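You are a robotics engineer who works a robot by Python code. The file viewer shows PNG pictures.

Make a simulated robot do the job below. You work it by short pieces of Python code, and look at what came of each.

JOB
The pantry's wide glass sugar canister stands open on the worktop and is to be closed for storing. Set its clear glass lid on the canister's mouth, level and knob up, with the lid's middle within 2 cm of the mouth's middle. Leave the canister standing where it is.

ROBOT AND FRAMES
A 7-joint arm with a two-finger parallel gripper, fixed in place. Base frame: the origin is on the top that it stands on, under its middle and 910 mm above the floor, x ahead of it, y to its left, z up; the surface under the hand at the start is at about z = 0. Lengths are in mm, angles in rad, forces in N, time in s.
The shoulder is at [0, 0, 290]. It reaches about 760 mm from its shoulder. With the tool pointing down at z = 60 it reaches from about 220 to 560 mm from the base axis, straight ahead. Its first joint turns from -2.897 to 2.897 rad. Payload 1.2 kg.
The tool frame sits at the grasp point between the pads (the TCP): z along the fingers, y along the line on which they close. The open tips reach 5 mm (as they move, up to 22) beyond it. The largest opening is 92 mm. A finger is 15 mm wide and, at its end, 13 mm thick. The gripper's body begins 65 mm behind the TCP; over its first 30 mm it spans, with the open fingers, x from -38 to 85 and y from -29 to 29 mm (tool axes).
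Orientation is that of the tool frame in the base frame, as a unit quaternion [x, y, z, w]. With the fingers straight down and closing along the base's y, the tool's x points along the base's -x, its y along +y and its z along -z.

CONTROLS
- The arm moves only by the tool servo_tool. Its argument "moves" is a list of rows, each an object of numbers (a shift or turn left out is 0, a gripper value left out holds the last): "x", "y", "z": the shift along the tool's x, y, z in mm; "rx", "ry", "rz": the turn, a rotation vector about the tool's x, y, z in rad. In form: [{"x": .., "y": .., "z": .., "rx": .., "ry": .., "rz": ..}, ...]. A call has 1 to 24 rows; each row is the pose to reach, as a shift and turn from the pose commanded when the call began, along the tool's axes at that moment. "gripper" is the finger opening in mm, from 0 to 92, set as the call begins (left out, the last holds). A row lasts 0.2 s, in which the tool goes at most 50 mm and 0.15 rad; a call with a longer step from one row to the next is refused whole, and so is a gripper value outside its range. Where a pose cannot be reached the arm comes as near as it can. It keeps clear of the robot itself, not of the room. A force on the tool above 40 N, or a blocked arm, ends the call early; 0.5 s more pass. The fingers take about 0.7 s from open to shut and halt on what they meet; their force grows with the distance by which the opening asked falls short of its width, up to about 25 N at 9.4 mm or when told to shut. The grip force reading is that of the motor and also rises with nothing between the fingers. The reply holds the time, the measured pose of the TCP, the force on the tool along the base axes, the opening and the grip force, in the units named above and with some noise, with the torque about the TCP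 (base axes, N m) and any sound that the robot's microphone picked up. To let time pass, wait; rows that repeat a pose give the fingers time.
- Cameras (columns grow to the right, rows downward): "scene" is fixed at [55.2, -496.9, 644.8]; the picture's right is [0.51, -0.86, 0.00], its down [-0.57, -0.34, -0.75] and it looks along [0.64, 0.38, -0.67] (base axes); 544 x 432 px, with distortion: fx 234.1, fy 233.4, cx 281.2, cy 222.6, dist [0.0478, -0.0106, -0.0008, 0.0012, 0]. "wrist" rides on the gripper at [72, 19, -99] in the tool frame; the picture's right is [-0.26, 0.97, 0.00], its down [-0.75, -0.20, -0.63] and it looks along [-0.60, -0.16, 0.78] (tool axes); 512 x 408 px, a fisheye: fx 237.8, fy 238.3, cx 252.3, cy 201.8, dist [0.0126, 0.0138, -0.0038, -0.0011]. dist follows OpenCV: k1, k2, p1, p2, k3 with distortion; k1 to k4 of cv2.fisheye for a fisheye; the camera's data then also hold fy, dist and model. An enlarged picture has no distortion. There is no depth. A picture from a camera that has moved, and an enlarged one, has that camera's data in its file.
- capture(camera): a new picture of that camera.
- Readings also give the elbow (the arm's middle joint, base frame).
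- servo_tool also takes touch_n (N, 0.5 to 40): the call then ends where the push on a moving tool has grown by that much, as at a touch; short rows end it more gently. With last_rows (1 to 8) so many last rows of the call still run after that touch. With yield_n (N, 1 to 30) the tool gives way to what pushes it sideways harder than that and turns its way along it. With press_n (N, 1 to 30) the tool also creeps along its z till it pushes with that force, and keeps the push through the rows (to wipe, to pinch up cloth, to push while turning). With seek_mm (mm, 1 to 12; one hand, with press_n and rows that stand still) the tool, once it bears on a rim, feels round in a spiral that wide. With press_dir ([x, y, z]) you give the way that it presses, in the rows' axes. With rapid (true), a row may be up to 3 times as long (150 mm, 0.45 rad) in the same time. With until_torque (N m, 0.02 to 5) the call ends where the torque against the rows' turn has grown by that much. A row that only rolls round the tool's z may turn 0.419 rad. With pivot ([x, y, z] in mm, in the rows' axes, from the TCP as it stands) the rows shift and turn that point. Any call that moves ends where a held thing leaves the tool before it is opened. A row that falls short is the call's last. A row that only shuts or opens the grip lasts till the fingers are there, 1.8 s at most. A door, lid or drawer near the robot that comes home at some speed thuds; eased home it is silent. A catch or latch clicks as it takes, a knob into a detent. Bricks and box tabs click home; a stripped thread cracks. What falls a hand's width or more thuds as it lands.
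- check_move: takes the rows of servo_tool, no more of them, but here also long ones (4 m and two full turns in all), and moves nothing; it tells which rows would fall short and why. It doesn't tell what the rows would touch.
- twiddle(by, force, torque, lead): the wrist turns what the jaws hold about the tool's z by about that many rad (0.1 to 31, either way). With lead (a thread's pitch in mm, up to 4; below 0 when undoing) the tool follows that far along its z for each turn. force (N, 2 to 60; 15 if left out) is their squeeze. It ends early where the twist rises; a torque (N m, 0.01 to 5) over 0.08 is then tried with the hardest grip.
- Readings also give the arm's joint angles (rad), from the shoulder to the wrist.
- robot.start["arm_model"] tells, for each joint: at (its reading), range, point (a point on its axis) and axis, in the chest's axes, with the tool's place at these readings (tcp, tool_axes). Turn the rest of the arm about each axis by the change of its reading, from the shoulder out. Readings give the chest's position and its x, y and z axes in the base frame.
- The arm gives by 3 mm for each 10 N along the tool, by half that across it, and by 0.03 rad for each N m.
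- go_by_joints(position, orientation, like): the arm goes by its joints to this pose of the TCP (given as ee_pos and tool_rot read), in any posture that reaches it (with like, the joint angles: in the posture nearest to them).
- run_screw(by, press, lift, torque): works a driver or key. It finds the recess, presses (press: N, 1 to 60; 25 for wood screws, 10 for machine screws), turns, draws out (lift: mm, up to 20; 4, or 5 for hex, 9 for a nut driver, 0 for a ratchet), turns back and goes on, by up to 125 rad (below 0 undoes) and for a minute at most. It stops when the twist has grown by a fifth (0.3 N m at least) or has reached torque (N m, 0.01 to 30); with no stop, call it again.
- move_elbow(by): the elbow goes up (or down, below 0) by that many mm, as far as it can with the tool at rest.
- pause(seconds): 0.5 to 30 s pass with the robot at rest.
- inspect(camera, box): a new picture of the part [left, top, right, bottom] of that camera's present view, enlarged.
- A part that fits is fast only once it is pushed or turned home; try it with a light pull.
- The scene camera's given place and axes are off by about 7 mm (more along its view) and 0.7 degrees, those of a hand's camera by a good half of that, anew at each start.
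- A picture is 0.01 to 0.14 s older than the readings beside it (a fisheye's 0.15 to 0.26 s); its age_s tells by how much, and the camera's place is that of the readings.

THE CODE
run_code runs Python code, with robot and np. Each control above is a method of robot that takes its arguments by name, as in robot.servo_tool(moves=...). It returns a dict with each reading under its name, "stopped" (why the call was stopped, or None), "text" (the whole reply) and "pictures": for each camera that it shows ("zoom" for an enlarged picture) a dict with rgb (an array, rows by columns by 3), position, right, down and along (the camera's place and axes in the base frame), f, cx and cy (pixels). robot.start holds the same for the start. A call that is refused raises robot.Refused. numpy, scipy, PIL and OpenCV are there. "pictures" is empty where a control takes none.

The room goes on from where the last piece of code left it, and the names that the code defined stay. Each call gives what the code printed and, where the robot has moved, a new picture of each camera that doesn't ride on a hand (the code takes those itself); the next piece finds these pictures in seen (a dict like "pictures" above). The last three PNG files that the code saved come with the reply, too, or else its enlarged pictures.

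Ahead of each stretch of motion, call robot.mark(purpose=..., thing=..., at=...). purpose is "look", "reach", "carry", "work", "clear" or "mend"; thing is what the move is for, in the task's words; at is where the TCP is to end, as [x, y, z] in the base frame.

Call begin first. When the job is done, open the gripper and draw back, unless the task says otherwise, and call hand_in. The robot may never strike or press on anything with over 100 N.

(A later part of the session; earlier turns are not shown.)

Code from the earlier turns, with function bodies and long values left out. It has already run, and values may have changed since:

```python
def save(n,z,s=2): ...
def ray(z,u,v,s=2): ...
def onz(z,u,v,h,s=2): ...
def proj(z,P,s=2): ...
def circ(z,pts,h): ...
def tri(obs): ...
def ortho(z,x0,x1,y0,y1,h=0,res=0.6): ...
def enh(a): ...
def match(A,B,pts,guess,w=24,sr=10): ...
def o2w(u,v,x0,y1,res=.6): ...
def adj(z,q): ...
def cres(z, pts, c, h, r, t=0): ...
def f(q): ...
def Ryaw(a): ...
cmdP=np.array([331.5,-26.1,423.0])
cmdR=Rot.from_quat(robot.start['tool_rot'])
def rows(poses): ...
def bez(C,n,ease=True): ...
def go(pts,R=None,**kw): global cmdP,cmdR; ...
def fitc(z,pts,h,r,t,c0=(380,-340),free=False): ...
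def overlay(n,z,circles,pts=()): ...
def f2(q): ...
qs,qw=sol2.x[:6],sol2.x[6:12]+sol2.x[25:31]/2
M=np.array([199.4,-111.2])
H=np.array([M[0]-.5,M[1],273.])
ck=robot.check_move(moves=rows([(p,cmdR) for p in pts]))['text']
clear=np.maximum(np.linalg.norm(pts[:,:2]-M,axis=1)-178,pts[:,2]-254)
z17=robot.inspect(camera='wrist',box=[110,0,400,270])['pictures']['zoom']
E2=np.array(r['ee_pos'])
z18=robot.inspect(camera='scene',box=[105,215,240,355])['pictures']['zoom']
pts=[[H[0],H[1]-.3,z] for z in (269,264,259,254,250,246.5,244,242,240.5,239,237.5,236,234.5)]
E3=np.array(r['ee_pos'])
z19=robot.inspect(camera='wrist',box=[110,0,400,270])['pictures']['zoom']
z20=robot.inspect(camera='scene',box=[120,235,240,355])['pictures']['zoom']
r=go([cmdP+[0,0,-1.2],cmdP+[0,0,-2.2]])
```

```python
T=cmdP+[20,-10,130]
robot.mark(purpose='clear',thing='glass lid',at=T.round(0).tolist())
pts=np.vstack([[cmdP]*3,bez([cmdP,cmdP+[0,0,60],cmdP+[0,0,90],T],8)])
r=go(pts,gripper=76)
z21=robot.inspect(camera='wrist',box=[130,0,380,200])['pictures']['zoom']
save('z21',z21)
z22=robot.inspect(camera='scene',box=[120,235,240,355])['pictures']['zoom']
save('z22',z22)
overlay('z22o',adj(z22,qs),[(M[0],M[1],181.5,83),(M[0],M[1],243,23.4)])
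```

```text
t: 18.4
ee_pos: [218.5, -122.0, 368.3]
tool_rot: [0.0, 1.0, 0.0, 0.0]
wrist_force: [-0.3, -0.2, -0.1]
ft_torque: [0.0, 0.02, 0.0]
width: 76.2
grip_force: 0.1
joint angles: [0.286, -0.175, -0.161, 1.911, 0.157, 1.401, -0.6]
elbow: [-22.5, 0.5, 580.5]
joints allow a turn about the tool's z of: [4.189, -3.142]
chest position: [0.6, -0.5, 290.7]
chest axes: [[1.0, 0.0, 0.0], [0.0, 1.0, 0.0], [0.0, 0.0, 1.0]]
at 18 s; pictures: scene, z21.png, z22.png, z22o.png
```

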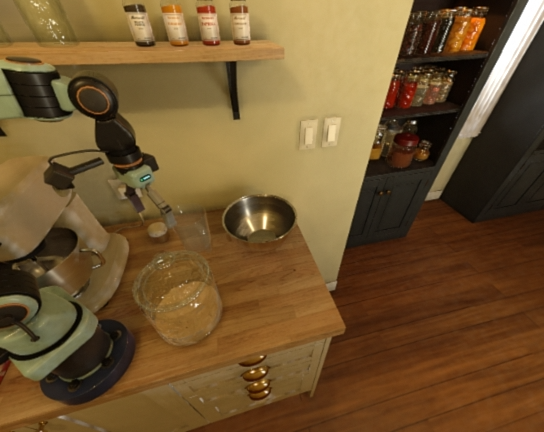

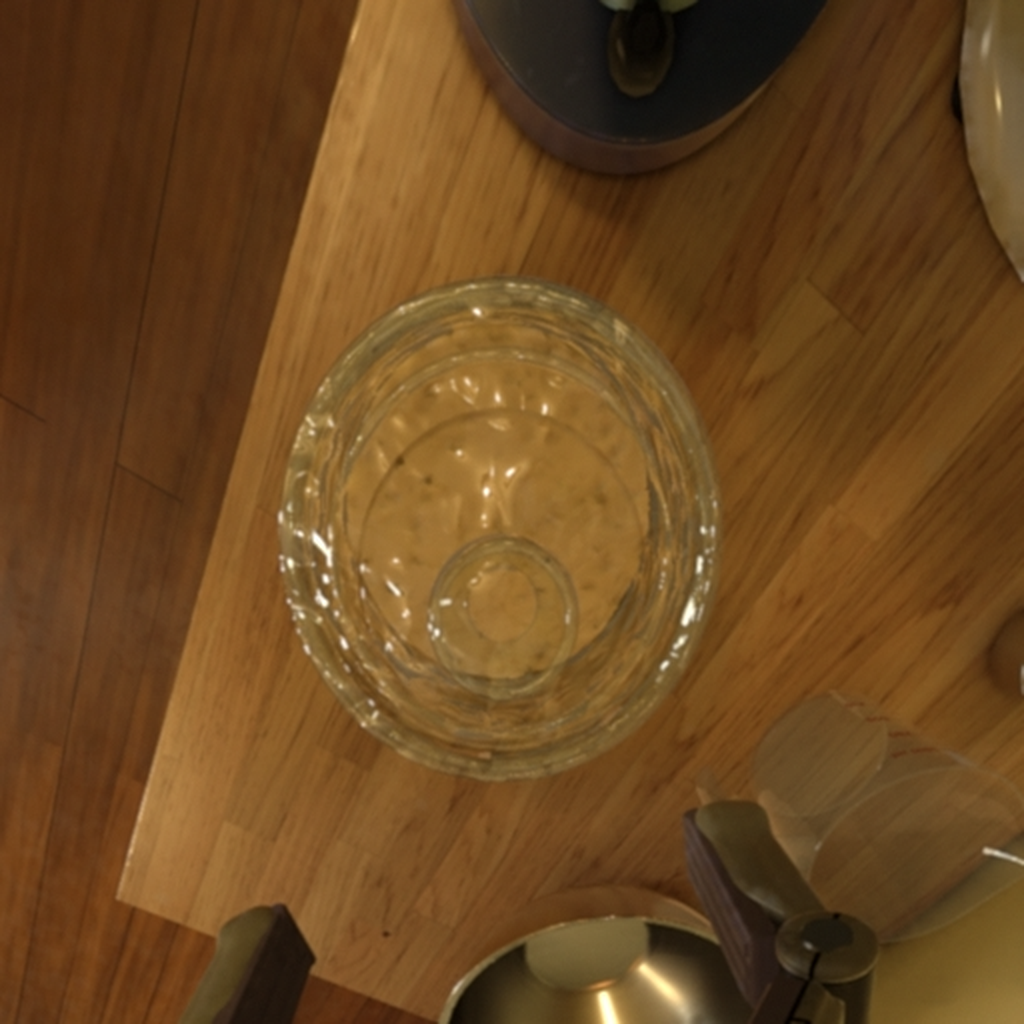

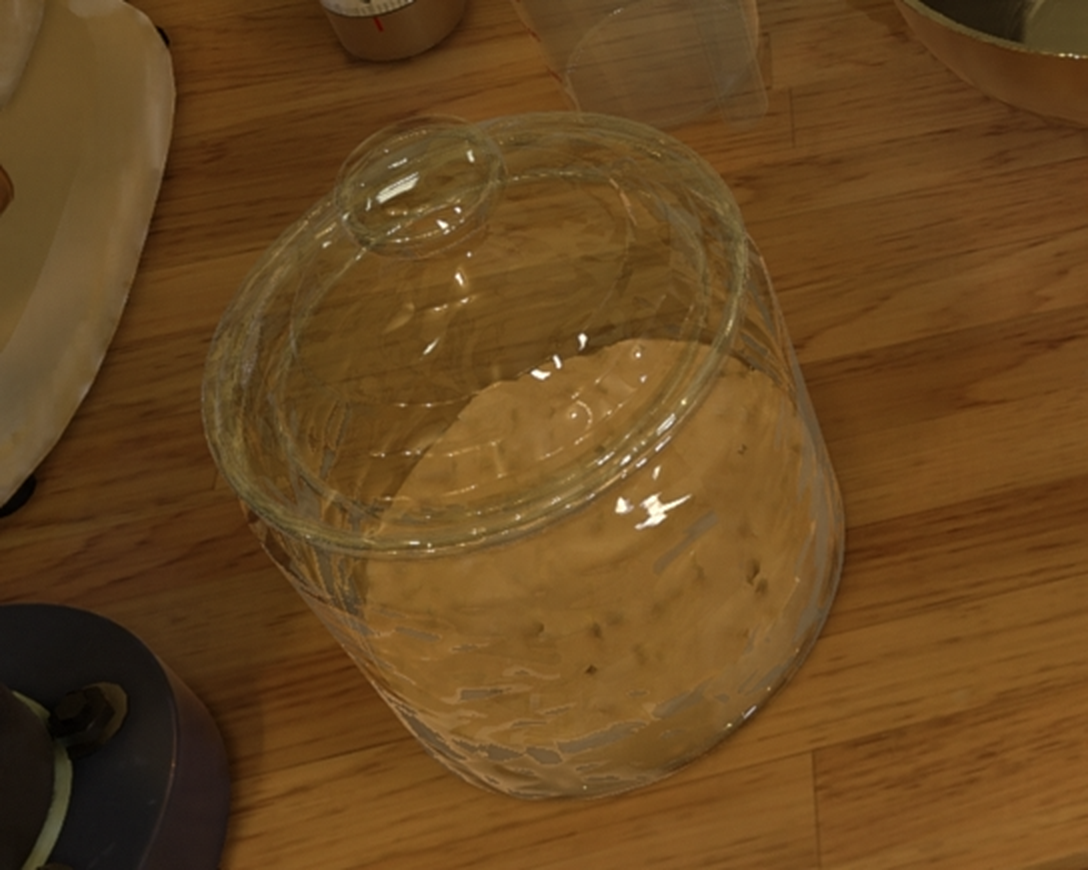

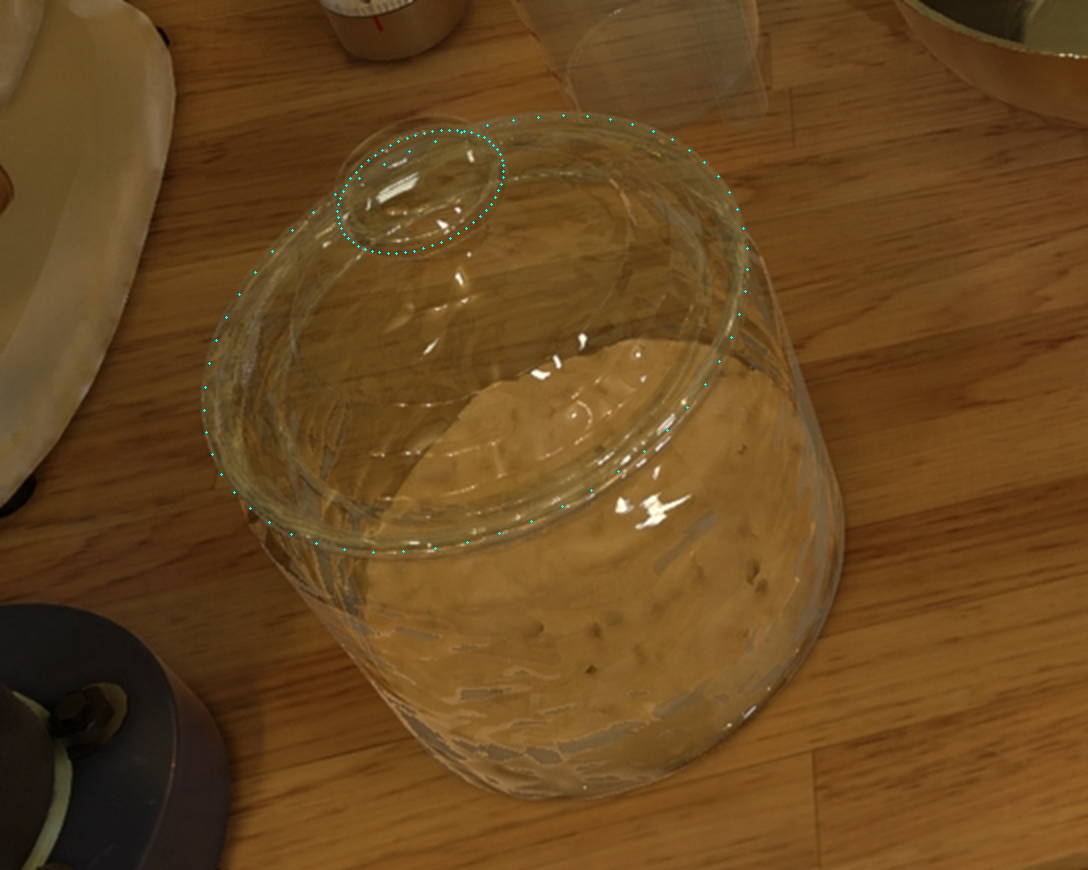

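```python
L21=[(278,530),(292,440),(335,360),(400,305),(500,276),(590,297),(665,360),(708,445),(721,530),(708,625),(660,710),(590,762),(500,781),(410,760),(335,700),(290,615)]
K21=[(427,615),(445,560),(503,533),(560,560),(580,615),(560,673),(503,700),(447,673)]
K22=[(333,200),(345,160),(385,125),(435,114),(485,128),(508,170),(492,215),(445,250),(395,260),(350,242)]
print('mouth',M)
print('lid rim, wrist',fitc(adj(z21,qw),L21,181.5,83,3,M,True))
print('knob, wrist',fitc(adj(z21,qw),K21,243,23.4,12,M,True))
print('knob, scene',fitc(adj(z22,qs),K22,243,23.4,12,M,True))
```

```text
mouth [ 199.4 -111.2]
lid rim, wrist (array([ 200.6, -112.7,   84.3]), 0.52)
knob, wrist (array([ 200.3, -112.5,   24. ]), 0.16)
knob, scene (array([ 200.6, -109.5,   24.1]), 0.31)
at 18 s; pictures: none, as the robot has not moved
```

Request:
hand_in()

```text
Handed in.
```

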